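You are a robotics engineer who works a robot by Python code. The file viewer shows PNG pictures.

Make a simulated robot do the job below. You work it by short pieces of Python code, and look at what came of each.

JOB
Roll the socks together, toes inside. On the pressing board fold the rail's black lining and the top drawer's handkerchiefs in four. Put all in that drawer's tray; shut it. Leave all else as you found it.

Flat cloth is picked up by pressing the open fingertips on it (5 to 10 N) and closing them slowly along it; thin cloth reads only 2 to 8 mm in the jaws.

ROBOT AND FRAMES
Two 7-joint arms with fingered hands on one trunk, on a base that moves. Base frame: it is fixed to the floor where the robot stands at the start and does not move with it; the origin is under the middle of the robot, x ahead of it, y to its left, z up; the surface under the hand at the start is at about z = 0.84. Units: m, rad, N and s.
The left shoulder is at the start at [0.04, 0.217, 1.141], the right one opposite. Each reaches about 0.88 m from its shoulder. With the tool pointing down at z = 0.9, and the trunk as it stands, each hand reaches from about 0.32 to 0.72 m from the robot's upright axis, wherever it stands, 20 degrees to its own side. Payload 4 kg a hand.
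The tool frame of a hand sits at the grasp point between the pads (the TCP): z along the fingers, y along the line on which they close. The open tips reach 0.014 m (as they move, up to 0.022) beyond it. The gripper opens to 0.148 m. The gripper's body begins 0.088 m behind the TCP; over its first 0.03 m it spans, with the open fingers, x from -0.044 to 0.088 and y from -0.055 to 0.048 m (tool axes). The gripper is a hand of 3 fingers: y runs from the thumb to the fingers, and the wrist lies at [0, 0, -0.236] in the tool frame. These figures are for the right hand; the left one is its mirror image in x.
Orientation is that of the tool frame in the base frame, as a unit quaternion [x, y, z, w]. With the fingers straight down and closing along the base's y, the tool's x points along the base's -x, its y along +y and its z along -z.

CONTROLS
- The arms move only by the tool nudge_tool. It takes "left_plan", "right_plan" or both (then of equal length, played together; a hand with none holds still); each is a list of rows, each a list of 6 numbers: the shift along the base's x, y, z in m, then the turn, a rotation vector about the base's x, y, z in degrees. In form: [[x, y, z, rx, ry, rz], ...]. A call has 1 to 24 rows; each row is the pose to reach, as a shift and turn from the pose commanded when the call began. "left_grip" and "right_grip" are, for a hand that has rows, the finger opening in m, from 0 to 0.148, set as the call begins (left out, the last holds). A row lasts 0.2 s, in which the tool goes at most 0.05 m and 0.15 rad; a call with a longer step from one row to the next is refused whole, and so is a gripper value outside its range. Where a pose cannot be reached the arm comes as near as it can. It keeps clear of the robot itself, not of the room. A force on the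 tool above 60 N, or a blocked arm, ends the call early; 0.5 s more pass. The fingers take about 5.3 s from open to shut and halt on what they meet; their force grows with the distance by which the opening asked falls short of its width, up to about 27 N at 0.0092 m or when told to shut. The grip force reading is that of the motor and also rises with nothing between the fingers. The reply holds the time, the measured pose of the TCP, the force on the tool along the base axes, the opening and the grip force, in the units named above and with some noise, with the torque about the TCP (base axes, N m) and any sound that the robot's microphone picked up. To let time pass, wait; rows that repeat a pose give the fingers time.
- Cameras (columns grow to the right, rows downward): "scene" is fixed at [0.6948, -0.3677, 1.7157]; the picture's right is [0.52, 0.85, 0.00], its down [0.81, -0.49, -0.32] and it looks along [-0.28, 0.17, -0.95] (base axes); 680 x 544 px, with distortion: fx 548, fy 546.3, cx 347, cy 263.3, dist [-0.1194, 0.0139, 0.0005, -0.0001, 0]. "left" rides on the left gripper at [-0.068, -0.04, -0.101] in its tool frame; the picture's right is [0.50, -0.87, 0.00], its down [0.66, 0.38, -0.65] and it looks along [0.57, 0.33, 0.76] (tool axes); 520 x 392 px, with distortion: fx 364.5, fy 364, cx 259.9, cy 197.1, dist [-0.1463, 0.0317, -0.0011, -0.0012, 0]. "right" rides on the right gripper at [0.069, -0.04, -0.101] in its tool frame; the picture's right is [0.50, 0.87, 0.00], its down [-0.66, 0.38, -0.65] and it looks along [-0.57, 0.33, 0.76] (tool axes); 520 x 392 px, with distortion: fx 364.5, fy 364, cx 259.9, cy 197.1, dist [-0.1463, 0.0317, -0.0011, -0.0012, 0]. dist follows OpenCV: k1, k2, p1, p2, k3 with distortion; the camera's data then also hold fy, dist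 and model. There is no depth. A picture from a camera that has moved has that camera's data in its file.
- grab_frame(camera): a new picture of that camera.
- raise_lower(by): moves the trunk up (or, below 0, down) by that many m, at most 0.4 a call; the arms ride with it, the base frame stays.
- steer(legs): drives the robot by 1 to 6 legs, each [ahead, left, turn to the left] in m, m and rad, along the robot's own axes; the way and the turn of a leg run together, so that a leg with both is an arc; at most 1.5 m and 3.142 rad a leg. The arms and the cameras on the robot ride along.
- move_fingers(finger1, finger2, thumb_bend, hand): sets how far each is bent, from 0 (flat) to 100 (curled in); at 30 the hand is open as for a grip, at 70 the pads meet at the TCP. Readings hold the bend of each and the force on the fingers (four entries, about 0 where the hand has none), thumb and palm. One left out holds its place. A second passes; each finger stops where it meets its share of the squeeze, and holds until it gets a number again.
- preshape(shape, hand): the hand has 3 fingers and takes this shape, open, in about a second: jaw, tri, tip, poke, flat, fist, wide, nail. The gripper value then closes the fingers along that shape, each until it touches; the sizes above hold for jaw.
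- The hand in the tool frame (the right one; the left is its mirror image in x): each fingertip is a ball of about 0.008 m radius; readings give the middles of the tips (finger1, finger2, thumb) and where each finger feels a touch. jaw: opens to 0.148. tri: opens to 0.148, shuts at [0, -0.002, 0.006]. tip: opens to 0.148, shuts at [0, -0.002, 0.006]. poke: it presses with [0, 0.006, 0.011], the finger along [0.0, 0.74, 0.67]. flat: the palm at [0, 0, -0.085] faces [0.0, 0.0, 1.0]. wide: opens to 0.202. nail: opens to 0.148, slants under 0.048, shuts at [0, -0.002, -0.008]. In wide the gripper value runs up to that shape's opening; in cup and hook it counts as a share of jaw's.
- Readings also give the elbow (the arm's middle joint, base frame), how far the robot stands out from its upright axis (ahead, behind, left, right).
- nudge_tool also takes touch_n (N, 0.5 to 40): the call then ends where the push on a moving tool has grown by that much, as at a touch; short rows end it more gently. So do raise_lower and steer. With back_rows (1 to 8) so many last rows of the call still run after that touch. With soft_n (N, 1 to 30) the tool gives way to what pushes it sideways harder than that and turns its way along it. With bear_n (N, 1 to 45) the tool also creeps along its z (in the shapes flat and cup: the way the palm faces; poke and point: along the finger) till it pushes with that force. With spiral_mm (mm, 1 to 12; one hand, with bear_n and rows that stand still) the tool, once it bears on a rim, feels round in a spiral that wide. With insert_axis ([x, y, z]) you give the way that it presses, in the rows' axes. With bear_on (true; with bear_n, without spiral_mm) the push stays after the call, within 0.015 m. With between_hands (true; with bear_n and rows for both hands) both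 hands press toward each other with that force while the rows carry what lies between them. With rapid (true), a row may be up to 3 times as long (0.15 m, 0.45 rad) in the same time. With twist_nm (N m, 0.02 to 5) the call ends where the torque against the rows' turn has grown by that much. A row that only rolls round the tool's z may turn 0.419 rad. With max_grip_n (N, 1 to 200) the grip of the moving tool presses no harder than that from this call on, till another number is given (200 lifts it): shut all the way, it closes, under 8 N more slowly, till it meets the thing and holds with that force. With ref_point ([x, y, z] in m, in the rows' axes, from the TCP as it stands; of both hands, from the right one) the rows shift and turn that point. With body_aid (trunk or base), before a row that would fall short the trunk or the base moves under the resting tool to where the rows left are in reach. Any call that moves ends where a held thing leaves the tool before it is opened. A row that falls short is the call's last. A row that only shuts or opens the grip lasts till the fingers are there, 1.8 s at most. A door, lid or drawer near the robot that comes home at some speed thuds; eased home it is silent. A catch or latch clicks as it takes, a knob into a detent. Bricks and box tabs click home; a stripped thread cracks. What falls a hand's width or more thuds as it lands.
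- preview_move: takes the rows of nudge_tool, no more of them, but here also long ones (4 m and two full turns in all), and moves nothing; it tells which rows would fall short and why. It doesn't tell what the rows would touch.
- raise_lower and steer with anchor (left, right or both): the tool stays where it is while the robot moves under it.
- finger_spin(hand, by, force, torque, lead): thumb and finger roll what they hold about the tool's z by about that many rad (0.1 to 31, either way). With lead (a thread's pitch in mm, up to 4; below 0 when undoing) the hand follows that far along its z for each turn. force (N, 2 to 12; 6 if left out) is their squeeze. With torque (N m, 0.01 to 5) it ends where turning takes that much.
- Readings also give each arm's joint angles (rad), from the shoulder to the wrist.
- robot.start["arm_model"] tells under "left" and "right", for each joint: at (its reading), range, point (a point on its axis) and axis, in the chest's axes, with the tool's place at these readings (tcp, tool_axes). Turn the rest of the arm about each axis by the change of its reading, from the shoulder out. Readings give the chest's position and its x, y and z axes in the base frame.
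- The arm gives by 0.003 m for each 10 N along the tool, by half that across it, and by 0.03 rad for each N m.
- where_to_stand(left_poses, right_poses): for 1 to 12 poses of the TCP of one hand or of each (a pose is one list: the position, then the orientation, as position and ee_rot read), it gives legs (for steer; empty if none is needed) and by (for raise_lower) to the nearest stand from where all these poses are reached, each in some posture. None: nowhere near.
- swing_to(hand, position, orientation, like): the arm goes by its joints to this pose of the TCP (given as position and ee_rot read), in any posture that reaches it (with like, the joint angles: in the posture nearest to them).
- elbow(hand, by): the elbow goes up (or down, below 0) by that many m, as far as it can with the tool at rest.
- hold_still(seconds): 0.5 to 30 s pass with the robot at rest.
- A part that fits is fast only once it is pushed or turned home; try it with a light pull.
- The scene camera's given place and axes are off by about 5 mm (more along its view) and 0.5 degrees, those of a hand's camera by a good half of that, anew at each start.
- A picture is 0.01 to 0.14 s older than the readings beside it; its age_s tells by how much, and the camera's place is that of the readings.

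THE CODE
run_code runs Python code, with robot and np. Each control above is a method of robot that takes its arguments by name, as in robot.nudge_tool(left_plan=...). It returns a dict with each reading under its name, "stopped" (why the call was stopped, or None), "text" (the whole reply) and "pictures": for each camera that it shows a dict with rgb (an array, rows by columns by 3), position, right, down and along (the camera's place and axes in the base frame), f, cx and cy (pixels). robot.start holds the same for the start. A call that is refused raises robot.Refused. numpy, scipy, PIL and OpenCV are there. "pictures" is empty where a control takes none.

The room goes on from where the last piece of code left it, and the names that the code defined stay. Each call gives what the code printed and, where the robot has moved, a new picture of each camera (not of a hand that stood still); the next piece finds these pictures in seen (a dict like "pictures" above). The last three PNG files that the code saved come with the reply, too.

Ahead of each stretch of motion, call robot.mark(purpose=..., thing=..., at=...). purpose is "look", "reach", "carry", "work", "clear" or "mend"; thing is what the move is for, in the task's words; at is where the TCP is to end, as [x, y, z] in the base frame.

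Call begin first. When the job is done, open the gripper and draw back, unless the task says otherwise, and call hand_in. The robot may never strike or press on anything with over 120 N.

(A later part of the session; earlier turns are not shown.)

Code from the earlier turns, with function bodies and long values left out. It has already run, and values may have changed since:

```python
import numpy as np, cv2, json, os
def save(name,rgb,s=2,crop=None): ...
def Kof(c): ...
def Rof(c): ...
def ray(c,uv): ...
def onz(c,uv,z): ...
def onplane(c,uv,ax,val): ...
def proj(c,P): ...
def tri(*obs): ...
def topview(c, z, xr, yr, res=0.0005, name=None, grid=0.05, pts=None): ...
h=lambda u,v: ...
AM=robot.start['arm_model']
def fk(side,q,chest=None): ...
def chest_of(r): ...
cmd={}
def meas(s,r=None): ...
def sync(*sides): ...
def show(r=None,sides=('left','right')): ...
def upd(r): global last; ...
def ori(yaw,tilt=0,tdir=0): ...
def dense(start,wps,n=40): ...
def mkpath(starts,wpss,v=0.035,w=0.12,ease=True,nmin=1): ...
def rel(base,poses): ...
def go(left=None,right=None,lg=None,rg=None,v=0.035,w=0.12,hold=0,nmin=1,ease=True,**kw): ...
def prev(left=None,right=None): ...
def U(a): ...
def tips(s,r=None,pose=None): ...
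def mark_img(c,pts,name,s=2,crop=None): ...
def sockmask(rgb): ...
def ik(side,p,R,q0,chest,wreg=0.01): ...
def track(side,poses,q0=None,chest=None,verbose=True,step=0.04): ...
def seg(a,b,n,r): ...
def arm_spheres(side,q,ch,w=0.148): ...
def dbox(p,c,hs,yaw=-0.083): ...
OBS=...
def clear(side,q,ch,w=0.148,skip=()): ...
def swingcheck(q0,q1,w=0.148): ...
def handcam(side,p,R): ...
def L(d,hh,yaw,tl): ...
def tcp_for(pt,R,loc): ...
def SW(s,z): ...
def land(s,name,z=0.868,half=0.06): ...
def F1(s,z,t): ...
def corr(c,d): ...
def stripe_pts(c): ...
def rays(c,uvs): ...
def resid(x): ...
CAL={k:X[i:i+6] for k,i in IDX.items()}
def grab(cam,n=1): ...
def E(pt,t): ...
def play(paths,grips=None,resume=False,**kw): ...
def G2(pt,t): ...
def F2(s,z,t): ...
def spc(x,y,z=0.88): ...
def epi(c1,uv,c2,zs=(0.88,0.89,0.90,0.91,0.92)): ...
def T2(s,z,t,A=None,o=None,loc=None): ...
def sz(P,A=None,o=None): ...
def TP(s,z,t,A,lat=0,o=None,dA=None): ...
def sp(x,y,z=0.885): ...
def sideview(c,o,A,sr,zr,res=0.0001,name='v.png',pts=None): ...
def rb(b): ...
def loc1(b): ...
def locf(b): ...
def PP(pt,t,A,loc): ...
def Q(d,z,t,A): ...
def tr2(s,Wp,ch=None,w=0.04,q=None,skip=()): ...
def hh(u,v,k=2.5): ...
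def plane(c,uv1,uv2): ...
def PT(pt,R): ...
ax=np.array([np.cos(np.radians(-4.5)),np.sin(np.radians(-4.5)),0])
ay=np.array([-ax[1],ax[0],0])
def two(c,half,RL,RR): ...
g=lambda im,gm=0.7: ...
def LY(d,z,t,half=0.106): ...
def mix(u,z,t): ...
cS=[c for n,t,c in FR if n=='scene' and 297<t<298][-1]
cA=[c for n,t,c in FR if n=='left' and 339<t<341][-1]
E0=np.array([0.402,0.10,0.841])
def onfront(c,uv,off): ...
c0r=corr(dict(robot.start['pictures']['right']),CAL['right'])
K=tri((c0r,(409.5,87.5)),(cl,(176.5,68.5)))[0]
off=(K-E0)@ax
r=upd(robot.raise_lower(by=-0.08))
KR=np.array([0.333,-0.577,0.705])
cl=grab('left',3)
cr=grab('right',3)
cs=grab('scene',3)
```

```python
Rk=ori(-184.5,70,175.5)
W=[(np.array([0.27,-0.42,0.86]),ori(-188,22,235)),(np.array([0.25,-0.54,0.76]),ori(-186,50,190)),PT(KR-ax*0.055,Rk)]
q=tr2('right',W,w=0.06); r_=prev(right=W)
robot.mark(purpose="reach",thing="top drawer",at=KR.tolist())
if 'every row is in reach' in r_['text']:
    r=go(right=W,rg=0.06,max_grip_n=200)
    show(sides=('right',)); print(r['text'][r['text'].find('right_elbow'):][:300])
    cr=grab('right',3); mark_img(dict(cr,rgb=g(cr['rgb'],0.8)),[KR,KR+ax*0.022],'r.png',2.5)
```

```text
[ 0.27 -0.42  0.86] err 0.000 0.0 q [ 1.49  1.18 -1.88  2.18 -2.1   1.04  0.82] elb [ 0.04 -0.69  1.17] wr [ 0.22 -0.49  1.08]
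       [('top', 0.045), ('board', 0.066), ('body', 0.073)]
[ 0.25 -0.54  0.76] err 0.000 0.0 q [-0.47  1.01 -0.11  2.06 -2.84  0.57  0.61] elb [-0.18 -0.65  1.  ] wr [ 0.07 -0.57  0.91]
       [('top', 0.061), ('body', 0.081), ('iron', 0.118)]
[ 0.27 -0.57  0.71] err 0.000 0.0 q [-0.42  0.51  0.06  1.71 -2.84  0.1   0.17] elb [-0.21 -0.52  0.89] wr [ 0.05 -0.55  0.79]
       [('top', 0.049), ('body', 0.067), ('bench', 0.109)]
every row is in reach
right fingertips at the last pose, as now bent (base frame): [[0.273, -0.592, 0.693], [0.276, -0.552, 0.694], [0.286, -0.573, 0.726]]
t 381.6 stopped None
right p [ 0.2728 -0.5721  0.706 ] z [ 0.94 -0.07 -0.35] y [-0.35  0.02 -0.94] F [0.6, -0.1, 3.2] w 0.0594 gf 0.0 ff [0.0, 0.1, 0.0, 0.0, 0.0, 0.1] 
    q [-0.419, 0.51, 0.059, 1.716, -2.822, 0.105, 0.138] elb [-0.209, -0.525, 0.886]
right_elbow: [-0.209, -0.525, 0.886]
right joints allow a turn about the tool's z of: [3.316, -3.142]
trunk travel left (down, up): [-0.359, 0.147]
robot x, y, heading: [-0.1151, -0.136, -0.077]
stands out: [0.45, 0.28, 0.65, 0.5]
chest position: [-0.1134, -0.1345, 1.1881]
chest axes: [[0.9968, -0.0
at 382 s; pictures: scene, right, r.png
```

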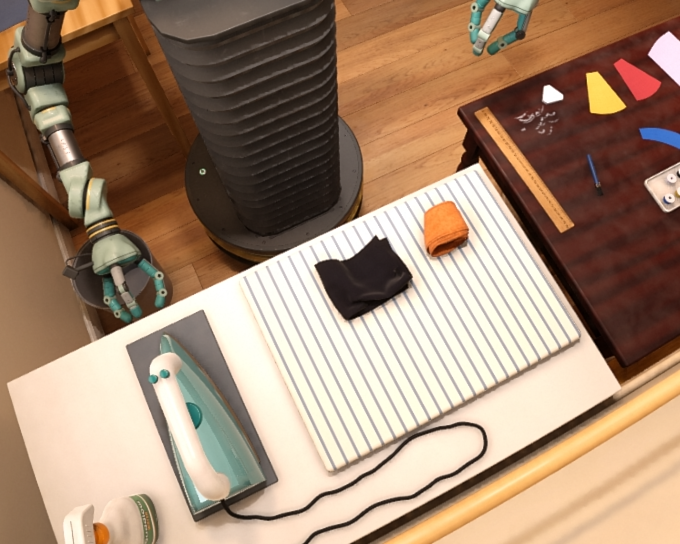

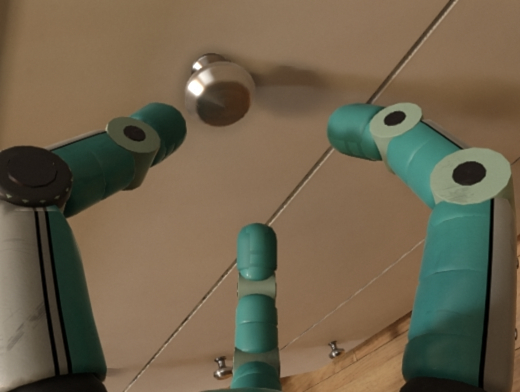

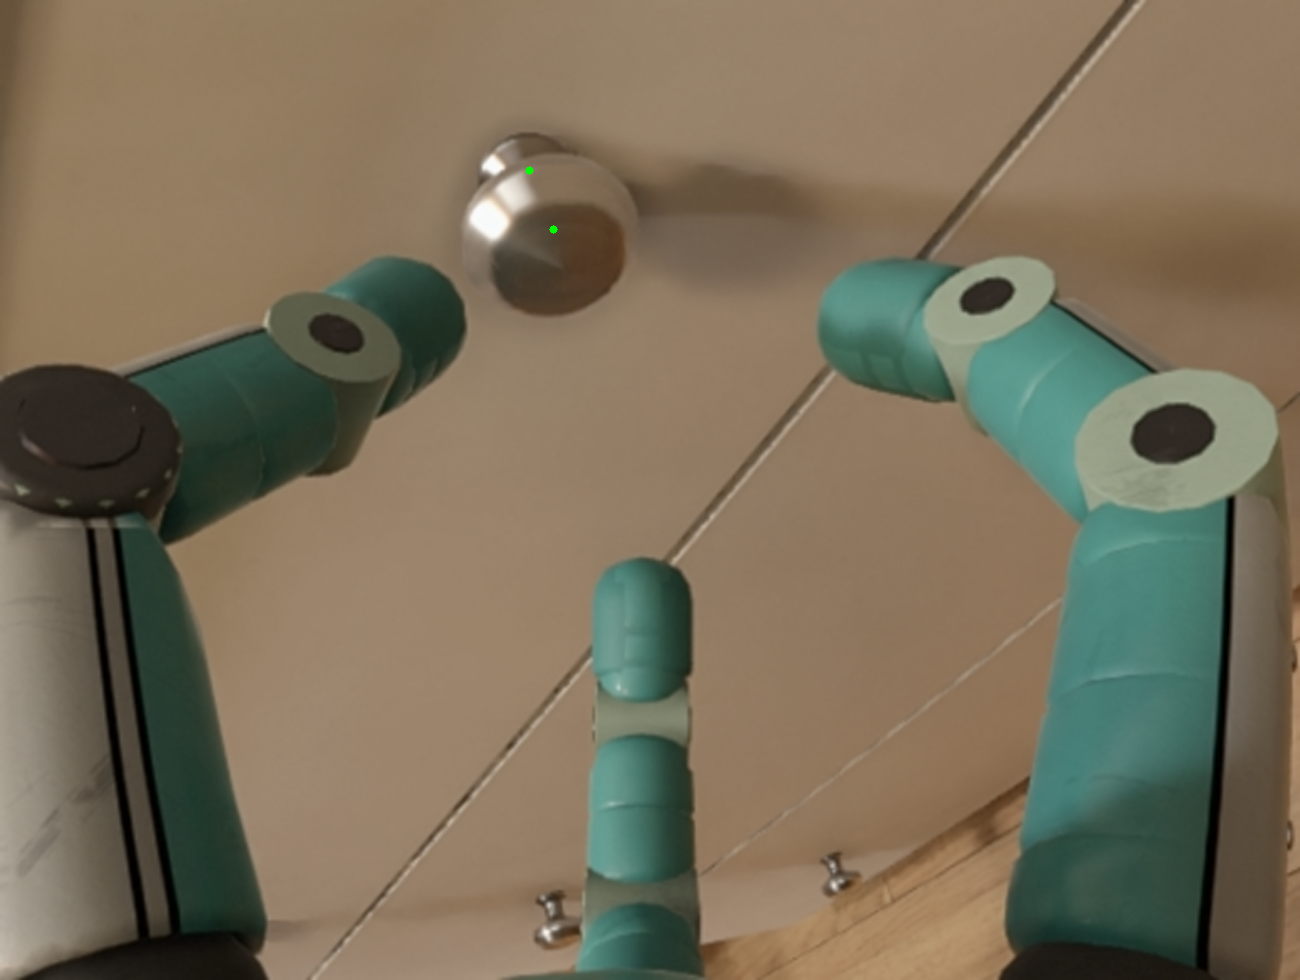

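```python
Rk=ori(-184.5,84,175.5)
W=[PT(KR-ax*0.02,Rk),PT(KR+ax*0.007,Rk)]
r_=prev(right=W+[PT(KR-ax*0.14,Rk),PT(KR-ax*0.28,Rk)])
if 'every row is in reach' in r_['text']:
    r=go(right=W,rg=0.052,v=0.02)
    show(sides=('right',))
    r=go(right=[cmd['right']],rg=0.0)
    show(sides=('right',)); print(tips('right'))
    cr=grab('right',1); save('r.png',g(cr['rgb'],0.8),2)
```

```text
every row is in reach
right fingertips at the last pose, as now bent (base frame): [[0.05, -0.586, 0.685], [0.055, -0.522, 0.685], [0.058, -0.555, 0.742]]
t 383.0 stopped None
right p [ 0.3344 -0.5768  0.705 ] z [ 0.99 -0.08 -0.1 ] y [-0.1   0.01 -0.99] F [-0.2, -0.4, 3.4] w 0.0518 gf 0.0 ff [0.0, 0.1, 0.1, 0.0, 0.0, 0.0] 
    q [-0.197, 0.527, -0.143, 1.381, -2.424, -0.386, 0.017] elb [-0.141, -0.531, 0.871]
t 385.3 stopped None
right p [ 0.3405 -0.5775  0.7066] z [ 0.99 -0.08 -0.1 ] y [-0.1   0.01 -1.  ] F [11.5, -1.3, 3.6] w 0.0256 gf 26.8 ff [18.8, 18.0, 0.1, 0.0, 29.2, 0.2] 
    q [-0.185, 0.527, -0.148, 1.37, -2.424, -0.394, 0.023] elb [-0.136, -0.531, 0.871]
[[ 0.3415 -0.5887  0.6983]
 [ 0.3449 -0.5646  0.6977]
 [ 0.3435 -0.5776  0.7213]]
at 385 s; pictures: scene, right, r.png
```

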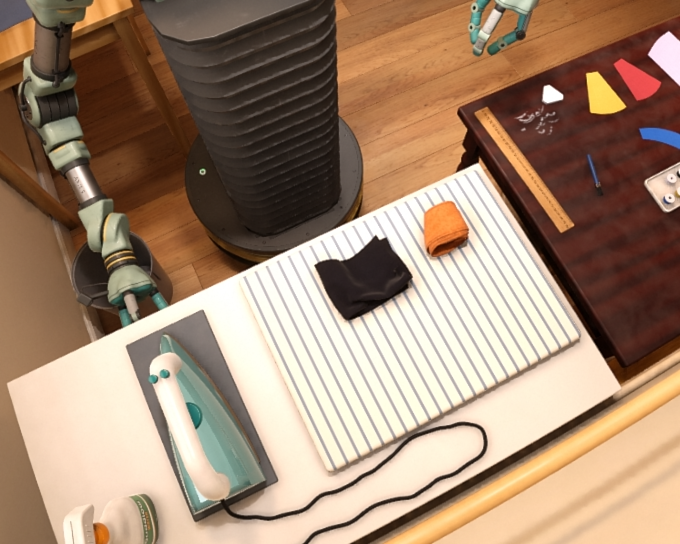

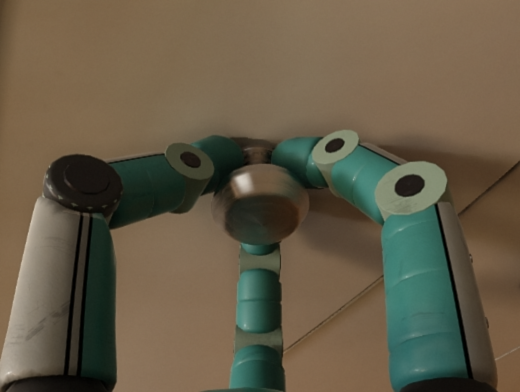

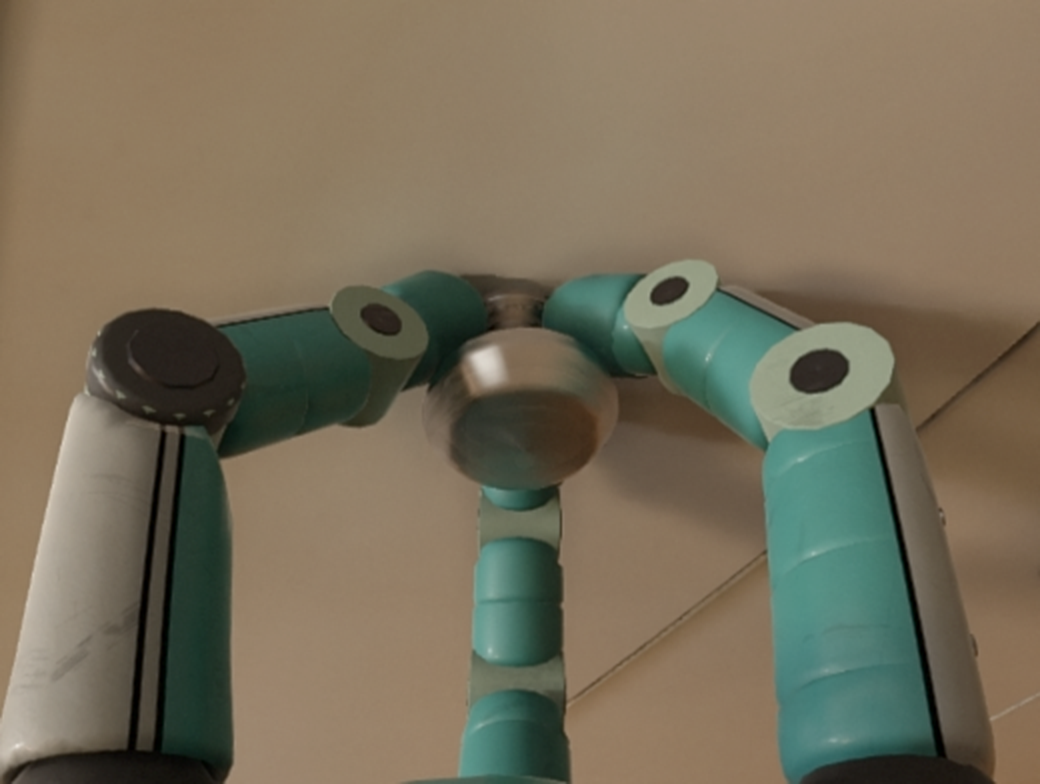

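```python
p0,R0=cmd['right']
robot.mark(purpose="work",thing="top drawer",at=(p0-ax*0.24).round(3).tolist())
r=go(right=[(p0-ax*0.02,R0)],v=0.005,touch_n=25,soft_n=8)
show(sides=('right',)); print(r['text'][-300:])
if not r['stopped'] and (p0-meas('right')[0])@ax>0.008:
    r=go(right=[(p0-ax*0.24,R0)],v=0.022,soft_n=8)
    show(sides=('right',))
cs=grab('scene',3); cl=grab('left',3)
save('s.png',g(cs['rgb'],0.8),2); save('l.png',g(cl['rgb'],0.8),2)
```

```text
t 386.9 stopped None
right p [ 0.3176 -0.5756  0.7075] z [ 0.99 -0.08 -0.09] y [-0.09  0.01 -1.  ] F [5.1, -0.6, 4.5] w 0.0266 gf 26.6 ff [22.4, 23.3, 0.0, 0.0, 36.9, 0.0] 
    q [-0.248, 0.529, -0.129, 1.412, -2.412, -0.419, 0.019] elb [-0.156, -0.531, 0.874]
bout the tool's z of: [3.316, -3.316]
trunk travel left (down, up): [-0.359, 0.147]
robot x, y, heading: [-0.1153, -0.136, -0.077]
stands out: [0.48, 0.28, 0.65, 0.5]
chest position: [-0.1127, -0.1345, 1.1878]
chest axes: [[0.9968, -0.0804, -0.0024], [0.0804, 0.9968, -0.0006], [0.0025, 0.0004, 1.0]]
t 389.8 stopped None
right p [ 0.0957 -0.5582  0.7072] z [ 0.99 -0.08 -0.1 ] y [-0.1   0.01 -1.  ] F [5.3, -1.3, 9.8] w 0.0266 gf 27.2 ff [22.3, 23.4, 0.0, 0.1, 44.9, 0.0] 
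    q [-0.803, 0.55, -0.054, 1.593, -2.307, -0.834, 0.131] elb [-0.311, -0.527, 0.95]
at 390 s; pictures: scene, right, s.png, l.png
```

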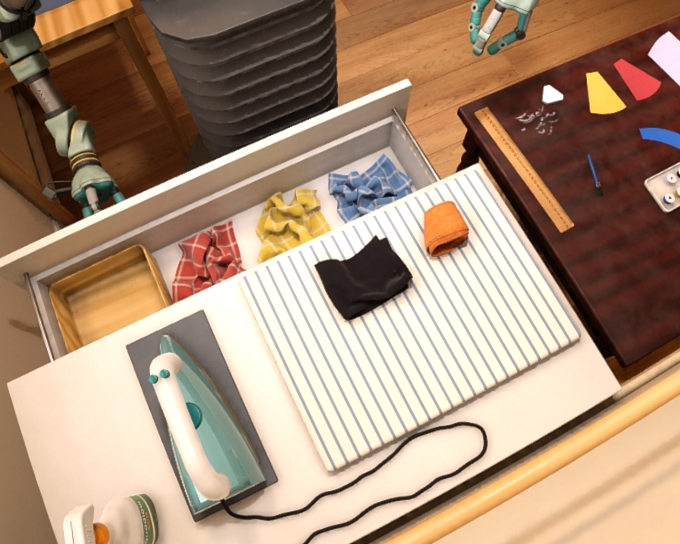

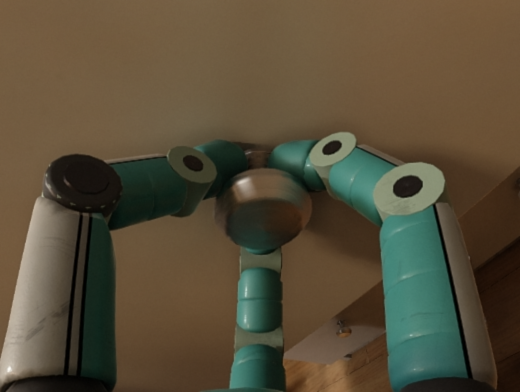

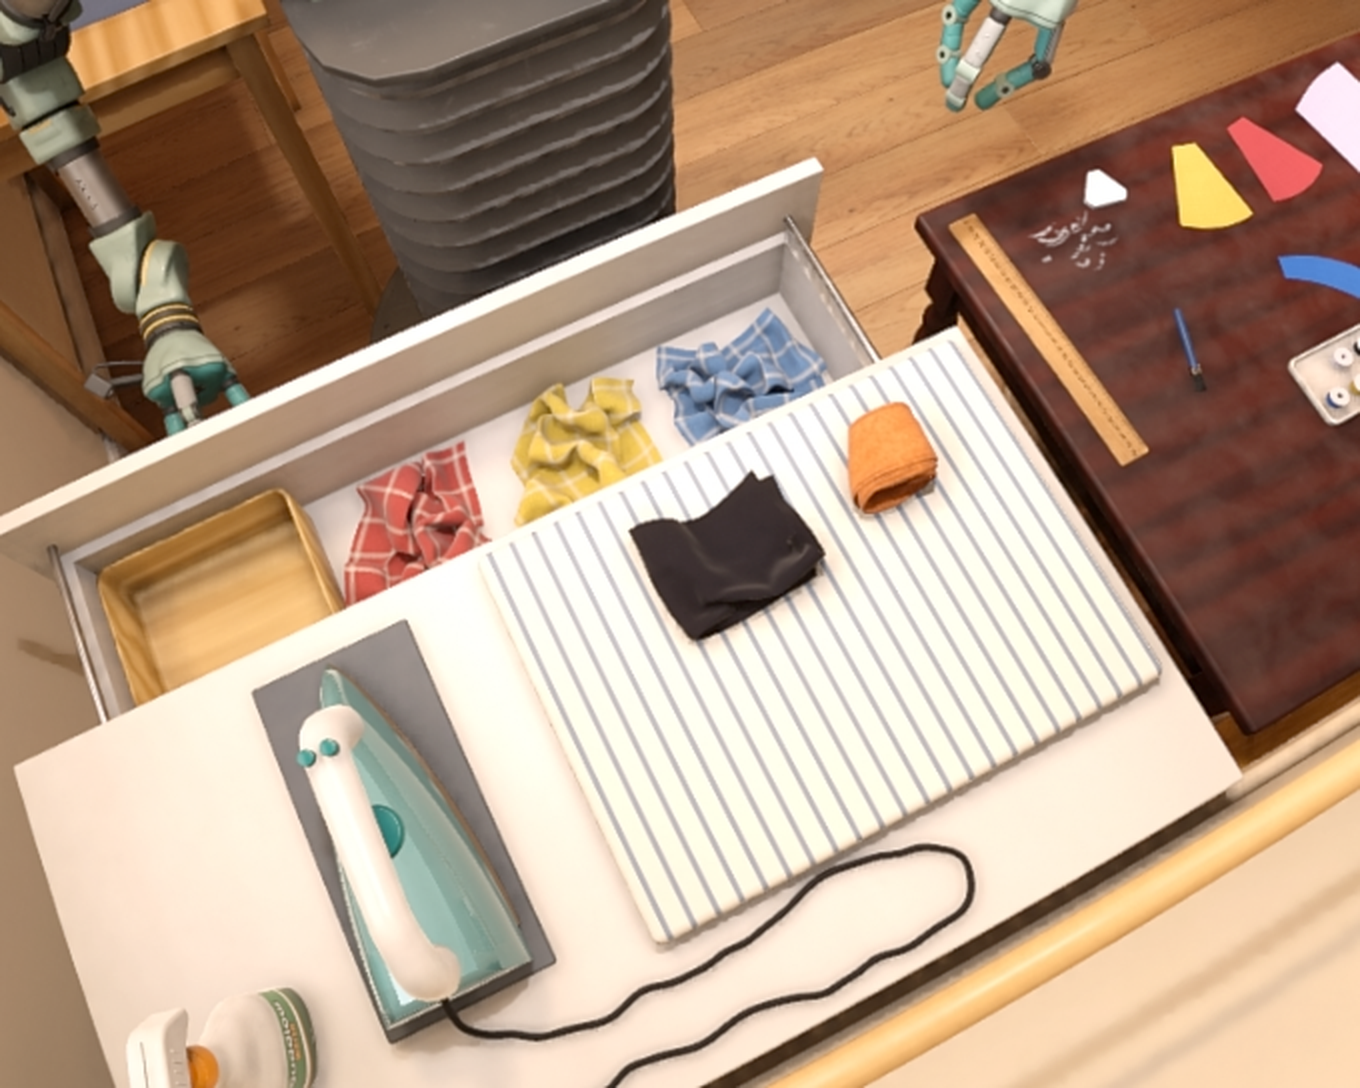

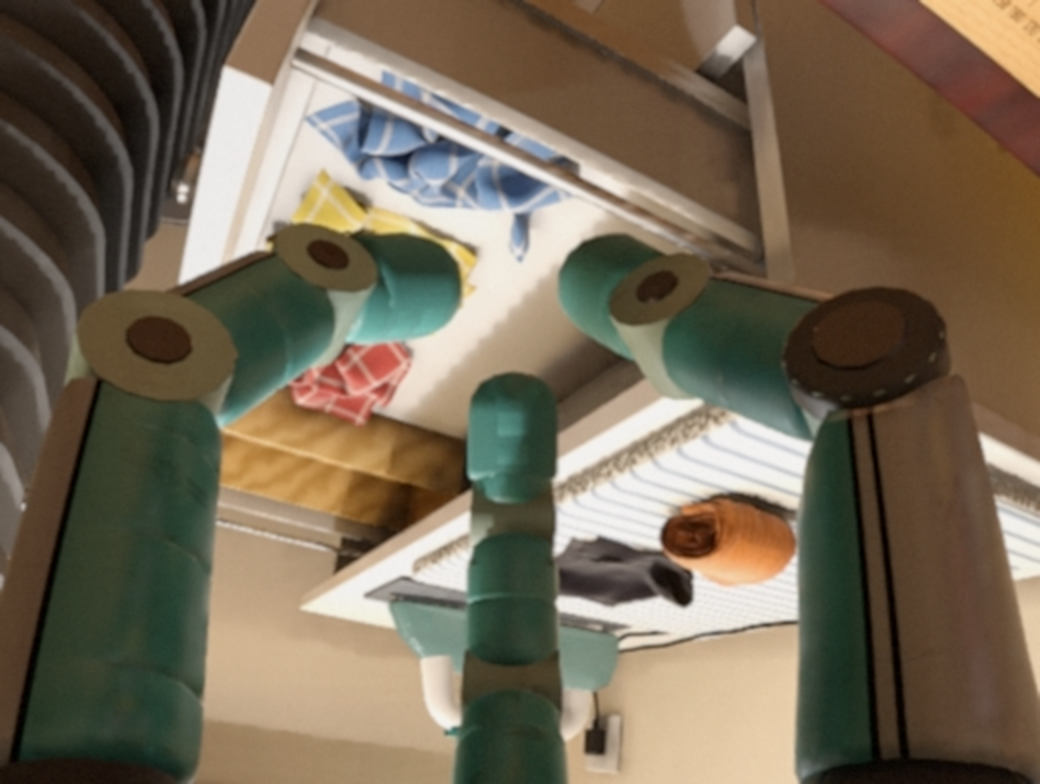

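```python
cs=grab('scene',4); cl=grab('left',4); cr=grab('right',4)
save('s.png',g(cs['rgb'],0.8),2)
save('l.png',g(cl['rgb'],0.8),2)
save('r.png',g(cr['rgb'],0.8),2)
show()
```

```text
t 389.8 stopped None
left p [0.2436 0.1923 0.9489] z [ 0.07 -0.37 -0.93] y [-0.58 -0.77  0.26] F [0.0, 0.2, 0.0] w 0.0223 gf 0.0 ff [0.0, 0.0, 0.0, 0.0, 0.1, 0.0] 
    q [1.326, 1.574, -1.4, 2.22, -1.782, 1.442, 1.223] elb [0.0, 0.44, 1.187]
right p [ 0.0957 -0.5582  0.7072] z [ 0.99 -0.08 -0.1 ] y [-0.1   0.01 -1.  ] F [5.3, -1.3, 9.8] w 0.0266 gf 27.2 ff [22.3, 23.4, 0.0, 0.1, 44.9, 0.0] 
    q [-0.803, 0.55, -0.054, 1.593, -2.307, -0.834, 0.131] elb [-0.311, -0.527, 0.95]
at 390 s; pictures: s.png, l.png, r.png
```

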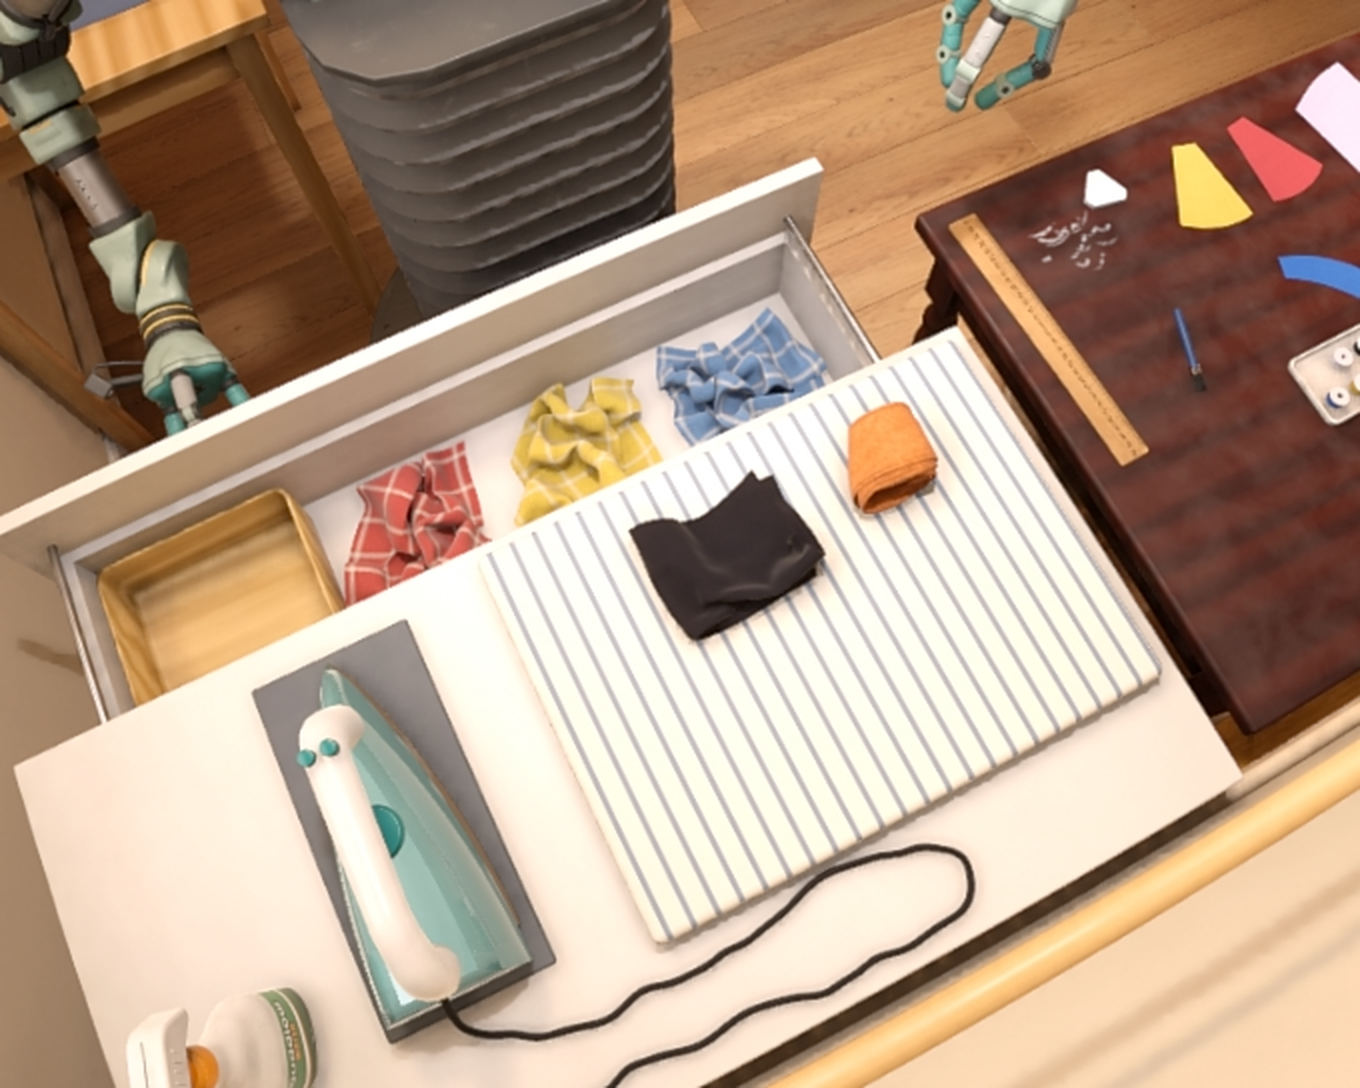

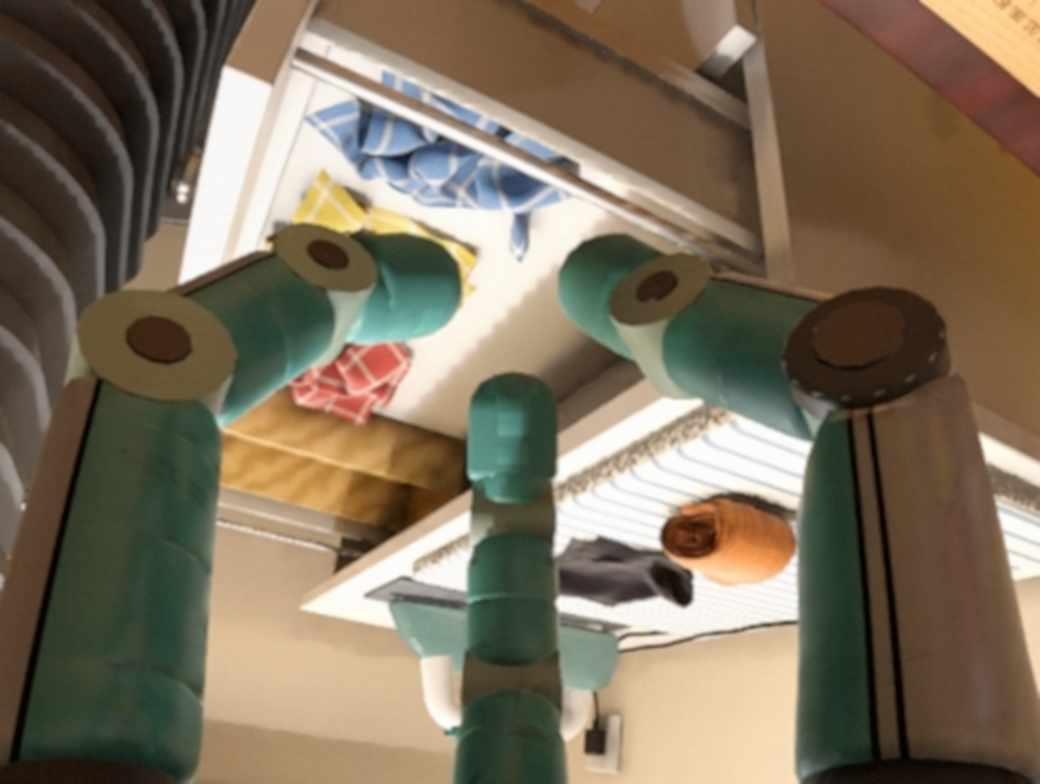

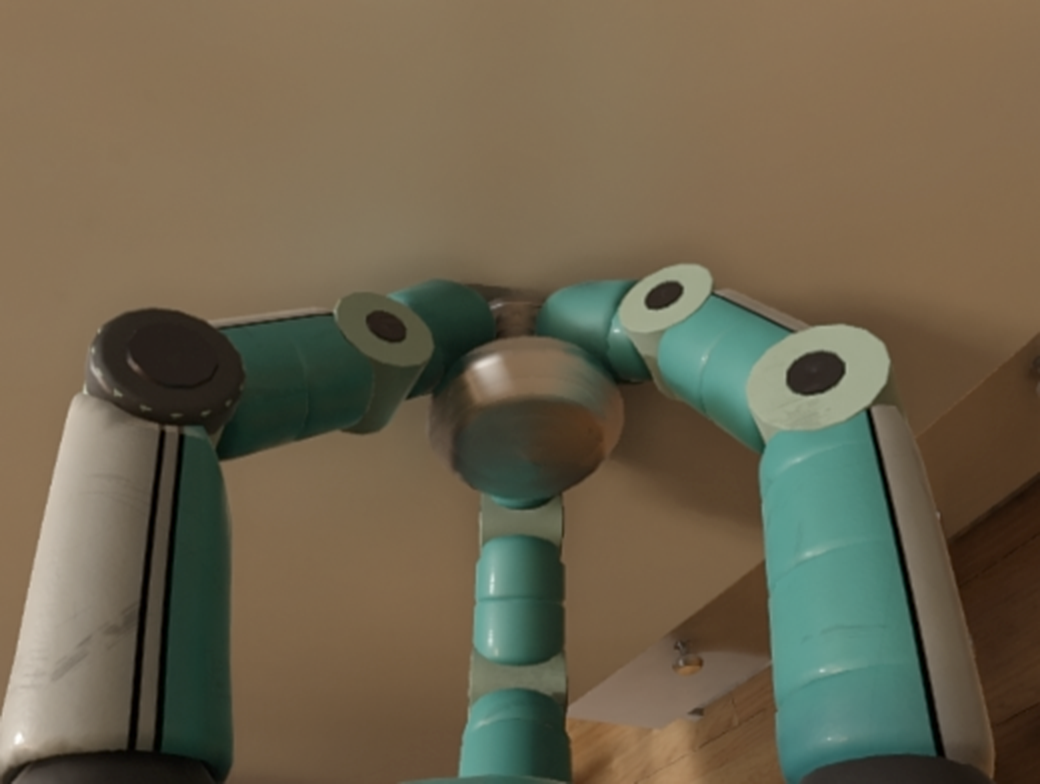

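```python
print(OBS)
save('s.png',g(cs['rgb'],1.0),5,crop=(170,70,450,290))
save('s2.png',g(cs['rgb'],1.0),5,crop=(0,190,280,400))
save('l.png',g(cl['rgb'],1.0),4,crop=(90,0,400,300))
```

```text
{'handle': ([0.565, -0.541, 0.92], [0.105, 0.022, 0.075]), 'iron': ([0.535, -0.538, 0.88], [0.14, 0.062, 0.04]), 'bottle': ([0.645, -0.7, 0.97], [0.06, 0.045, 0.125]), 'wall': ([0.0, -1.39, 1.2], [2, 0.5, 1.3]), 'top': ([0.6, -0.37, 0.8], [0.235, 0.455, 0.043]), 'board': ([0.565, -0.17, 0.85], [0.175, 0.23, 0.012]), 'rail': ([0.783, -0.25, 1.312], [0.022, 0.5, 0.018]), 'back': ([1.35, 0, 1.3], [0.5, 2, 1.3]), 'bench': ([-0.7, -0.58, 0.4], [0.33, 0.29, 0.38]), 'side': ([0.55, 0.7, 0.37], [0.32, 0.51, 0.38]), 'body': ([0.62, -0.37, 0.4], [0.235, 0.44, 0.42])}
at 390 s; pictures: s.png, s2.png, l.png
```

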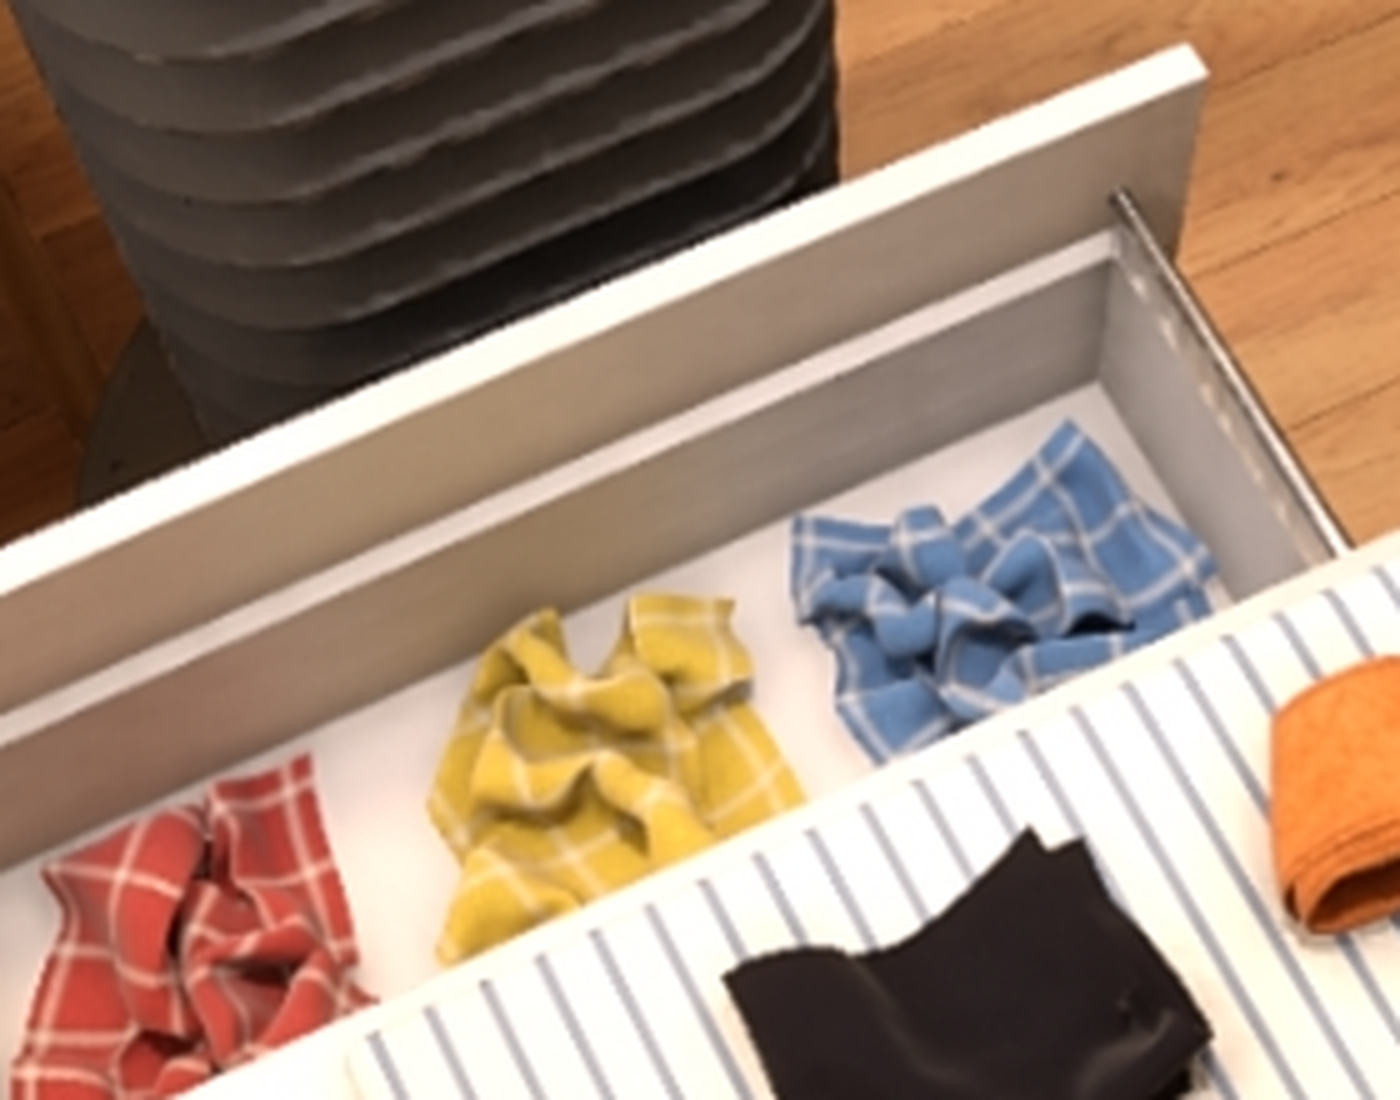

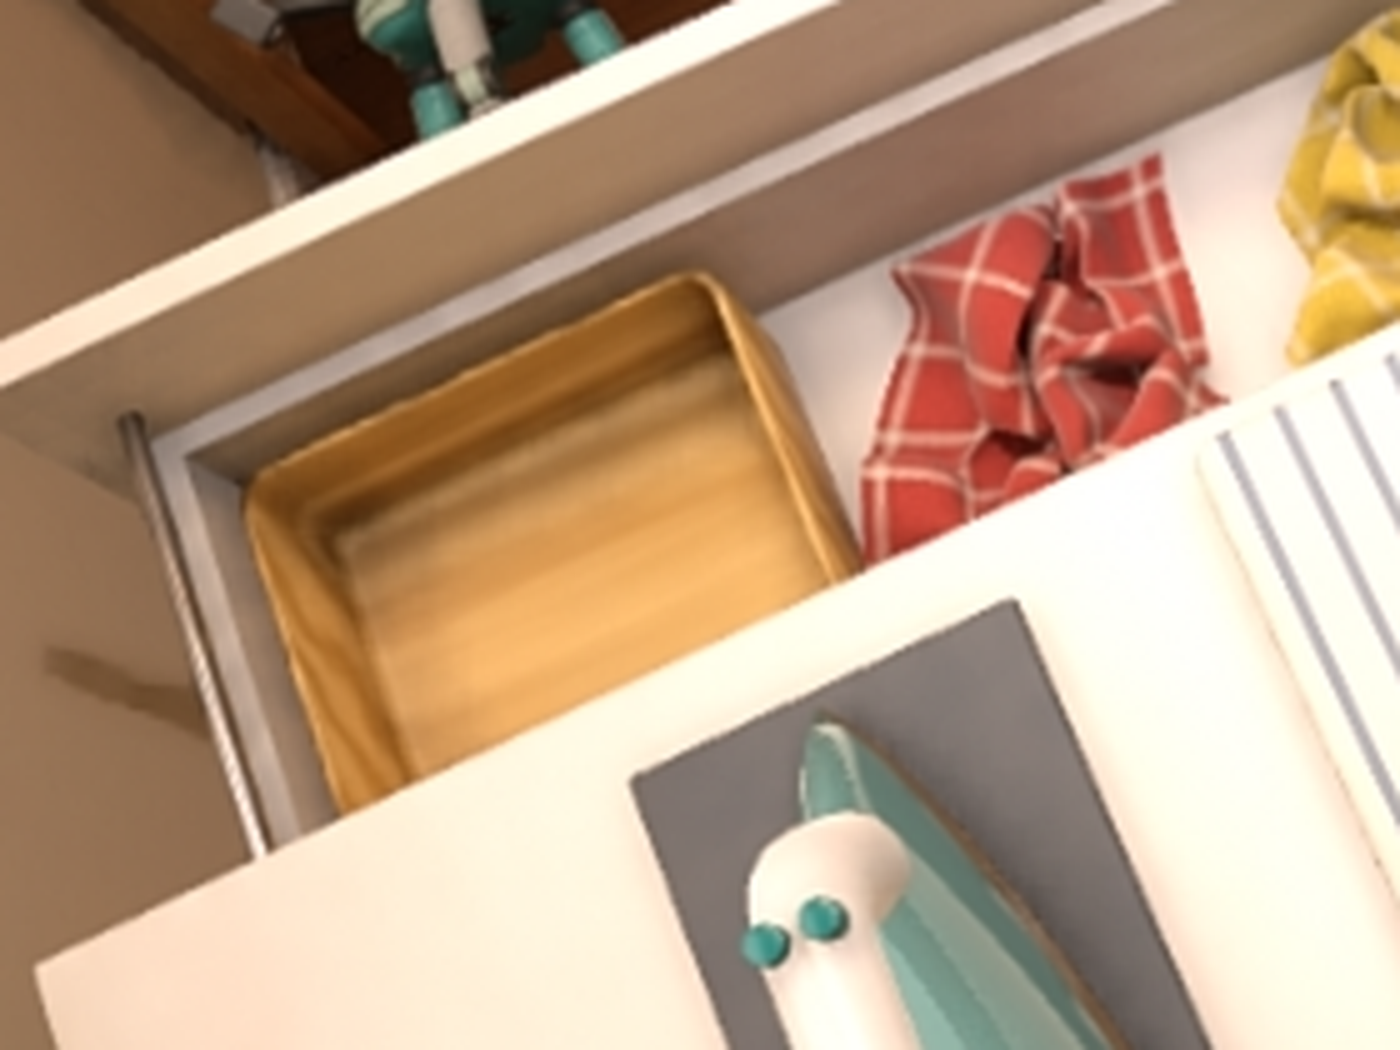

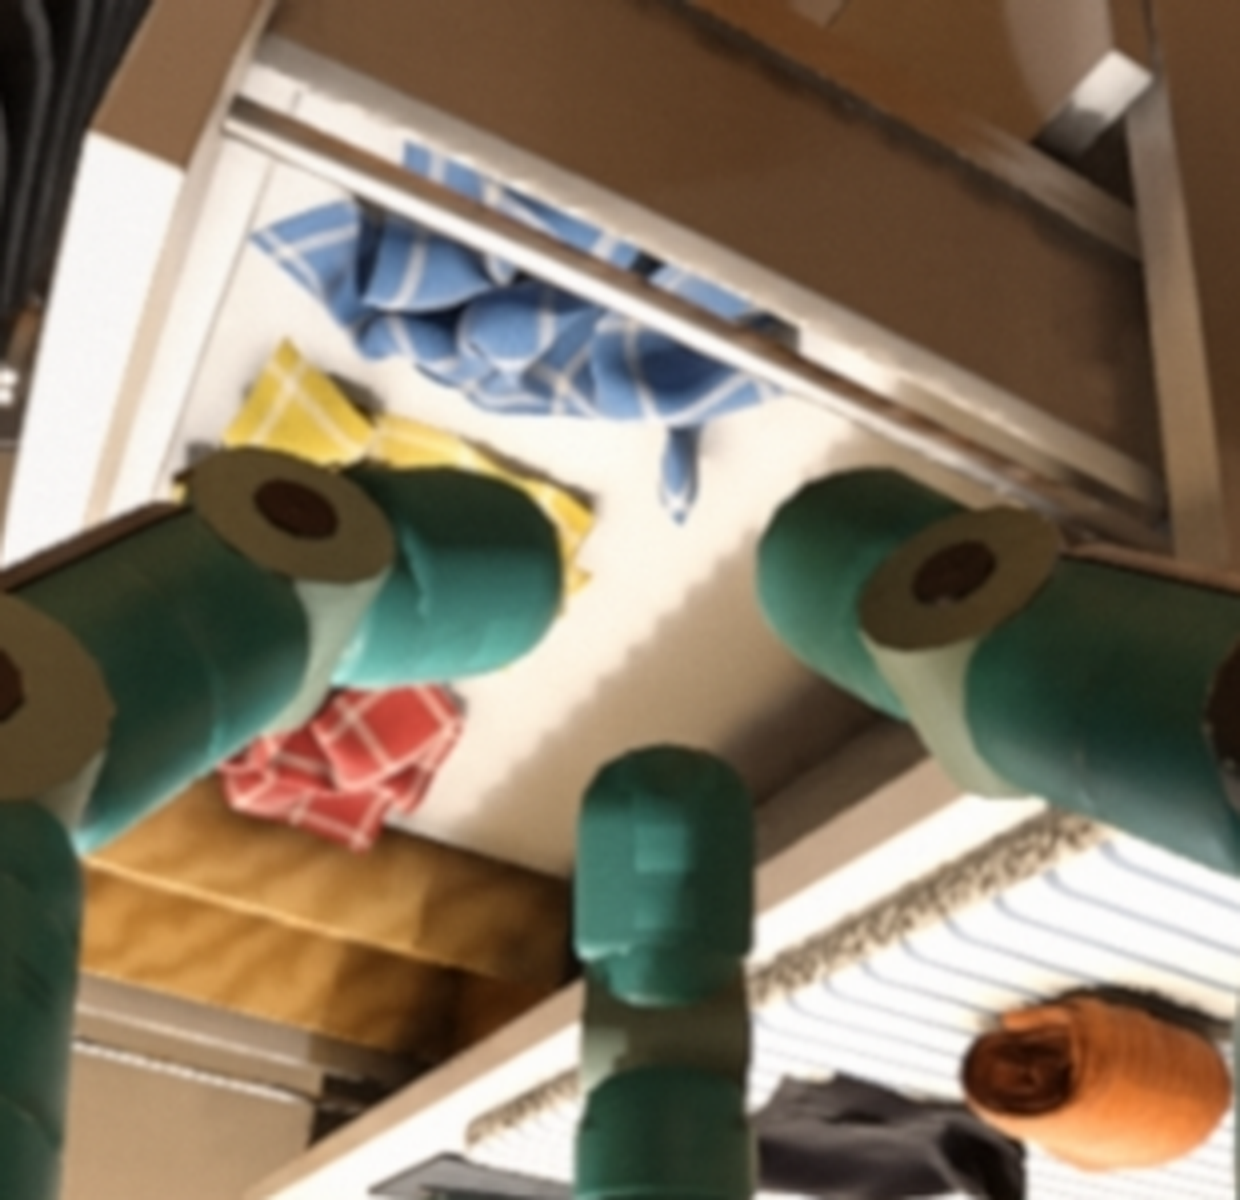

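```python
S1=lambda X,Y:(170+X/5-0.5,70+Y/5-0.5)
S2=lambda X,Y:(0+X/5-0.5,190+Y/5-0.5)
L1=lambda X,Y:(90+X/4-0.5,Y/4-0.5)
def fu(p): 
    d=np.array(p,float)-np.array([E0[0],E0[1],0]); return np.round([d@ax,d@ay,p[2]],4)
for n,a,b in [('blue c',(793,515),(250,237)),('yel c',(735,598),(287,338)),('panel in',(1209,73),(182,172)),('panel out',(1188,43),(90,132)),('rail',(1118,195),(232,112)),('box top corner',(1115,255),(268,135))]:
    p,e=tri((cs,S1(*a)),(cl,L1(*b))); print(n,p.round(4),e,fu(p))
print(E0,ax,ay)
for z in (0.60,0.61,0.62,0.63):
    print(z,[fu(onz(cs,S1(*a),z)) for a in [(1097,380),(0,868)]],[fu(onz(cs,S2(*a),z)) for a in [(340,535),(735,345)]])
for z in (0.68,0.69,0.70,0.71,0.72):
    print(z,[fu(onz(cs,S1(*a),z)) for a in [(1115,255),(0,748)]],[fu(onz(cs,S2(*a),z)) for a in [(187,455),(243,490),(705,268),(845,575),(342,812)]])
for z in (0.66,0.67,0.68,0.69,0.70):
    print(z,[fu(onz(cl,L1(*a),z)) for a in [(85,860),(470,975),(85,965),(430,1055)]])
print([fu(onz(cl,L1(*a),0.615)) for a in [(385,825),(570,880),(760,800),(905,725)]])
```

```text
blue c [ 0.1747 -0.0952  0.6298] [0.0006, 0.0006] [-0.2113 -0.2124  0.6298]
yel c [ 0.1969 -0.138   0.6304] [0.0003, 0.0003] [-0.1857 -0.2533  0.6304]
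panel in [0.176  0.1017 0.8138] [0.0003, 0.0003] [-0.2254 -0.0161  0.8138]
panel out [0.1593 0.1028 0.8134] [0.0003, 0.0003] [-0.2422 -0.0162  0.8134]
rail [0.1745 0.0655 0.7542] [0.0008, 0.0008] [-0.2241 -0.0523  0.7542]
box top corner [0.1863 0.0535 0.7406] [0.004, 0.004] [-0.2114 -0.0633  0.7406]
[0.402 0.1   0.841] [ 0.9969 -0.0785  0.    ] [0.0785 0.9969 0.    ]
0.6 [array([-0.2276, -0.0483,  0.6   ]), array([-0.2284, -0.5941,  0.6   ])] [array([-0.215, -0.842,  0.6  ]), array([-0.2177, -0.6529,  0.6   ])]
0.61 [array([-0.2226, -0.0518,  0.61  ]), array([-0.2234, -0.5927,  0.61  ])] [array([-0.2101, -0.8384,  0.61  ]), array([-0.2128, -0.651 ,  0.61  ])]
0.62 [array([-0.2176, -0.0553,  0.62  ]), array([-0.2184, -0.5913,  0.62  ])] [array([-0.2052, -0.8348,  0.62  ]), array([-0.2079, -0.6491,  0.62  ])]
0.63 [array([-0.2126, -0.0588,  0.63  ]), array([-0.2134, -0.5899,  0.63  ])] [array([-0.2003, -0.8312,  0.63  ]), array([-0.203 , -0.6471,  0.63  ])]
0.68 [array([-0.2405, -0.0388,  0.68  ]), array([-0.2389, -0.5642,  0.68  ])] [array([-0.2384, -0.8629,  0.68  ]), array([-0.2129, -0.8451,  0.68  ]), array([-0.216 , -0.6375,  0.68  ]), array([-0.0675, -0.6308,  0.68  ]), array([-0.0674, -0.847 ,  0.68  ])]
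0.69 [array([-0.235 , -0.0427,  0.69  ]), array([-0.2334, -0.563 ,  0.69  ])] [array([-0.2329, -0.8588,  0.69  ]), array([-0.2077, -0.8412,  0.69  ]), array([-0.2108, -0.6356,  0.69  ]), array([-0.0637, -0.6289,  0.69  ]), array([-0.0636, -0.843 ,  0.69  ])]
0.7 [array([-0.2295, -0.0466,  0.7   ]), array([-0.2279, -0.5618,  0.7   ])] [array([-0.2275, -0.8547,  0.7   ]), array([-0.2024, -0.8372,  0.7   ]), array([-0.2055, -0.6336,  0.7   ]), array([-0.0598, -0.6271,  0.7   ]), array([-0.0597, -0.8391,  0.7   ])]
0.71 [array([-0.224 , -0.0505,  0.71  ]), array([-0.2224, -0.5606,  0.71  ])] [array([-0.222 , -0.8506,  0.71  ]), array([-0.1972, -0.8333,  0.71  ]), array([-0.2002, -0.6317,  0.71  ]), array([-0.056 , -0.6252,  0.71  ]), array([-0.0559, -0.8351,  0.71  ])]
0.72 [array([-0.2185, -0.0544,  0.72  ]), array([-0.2169, -0.5594,  0.72  ])] [array([-0.2165, -0.8465,  0.72  ]), array([-0.1919, -0.8294,  0.72  ]), array([-0.195 , -0.6298,  0.72  ]), array([-0.0522, -0.6234,  0.72  ]), array([-0.0521, -0.8312,  0.72  ])]
0.66 [array([-0.1805, -0.761 ,  0.66  ]), array([ 0.0967, -0.7731,  0.66  ]), array([-0.1504, -0.9862,  0.66  ]), array([ 0.1424, -0.9874,  0.66  ])]
0.67 [array([-0.1814, -0.7345,  0.67  ]), array([ 0.0881, -0.7462,  0.67  ]), array([-0.1521, -0.9533,  0.67  ]), array([ 0.1324, -0.9544,  0.67  ])]
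0.68 [array([-0.1822, -0.7079,  0.68  ]), array([ 0.0794, -0.7193,  0.68  ]), array([-0.1538, -0.9204,  0.68  ]), array([ 0.1225, -0.9215,  0.68  ])]
0.69 [array([-0.183 , -0.6813,  0.69  ]), array([ 0.0708, -0.6924,  0.69  ]), array([-0.1555, -0.8875,  0.69  ]), array([ 0.1126, -0.8886,  0.69  ])]
0.7 [array([-0.1839, -0.6548,  0.7   ]), array([ 0.0621, -0.6655,  0.7   ]), array([-0.1572, -0.8545,  0.7   ]), array([ 0.1026, -0.8556,  0.7   ])]
[array([-0.0111, -0.6685,  0.615 ]), array([ 0.1207, -0.6657,  0.615 ]), array([ 0.161, -0.484,  0.615]), array([ 0.177 , -0.3623,  0.615 ])]
at 390 s; pictures: none, as the robot has not moved
```

```python
print(AM['right']['range']); print(AM['left']['range'])
show()
```

```text
[[-1.15192, 2.96706], [-0.40143, 2.56563], [-2.56563, 2.56563], [0.03491, 2.51327], [-2.86234, 2.86234], [-2.86234, 2.86234], [-3.00197, 3.00197]]
[[-1.15192, 2.96706], [-0.40143, 2.56563], [-2.56563, 2.56563], [0.03491, 2.51327], [-2.86234, 2.86234], [-2.86234, 2.86234], [-3.00197, 3.00197]]
t 389.8 stopped None
left p [0.2436 0.1923 0.9489] z [ 0.07 -0.37 -0.93] y [-0.58 -0.77  0.26] F [0.0, 0.2, 0.0] w 0.0223 gf 0.0 ff [0.0, 0.0, 0.0, 0.0, 0.1, 0.0] 
    q [1.326, 1.574, -1.4, 2.22, -1.782, 1.442, 1.223] elb [0.0, 0.44, 1.187]
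right p [ 0.0957 -0.5582  0.7072] z [ 0.99 -0.08 -0.1 ] y [-0.1   0.01 -1.  ] F [5.3, -1.3, 9.8] w 0.0266 gf 27.2 ff [22.3, 23.4, 0.0, 0.1, 44.9, 0.0] 
    q [-0.803, 0.55, -0.054, 1.593, -2.307, -0.834, 0.131] elb [-0.311, -0.527, 0.95]
at 390 s; pictures: none, as the robot has not moved
```

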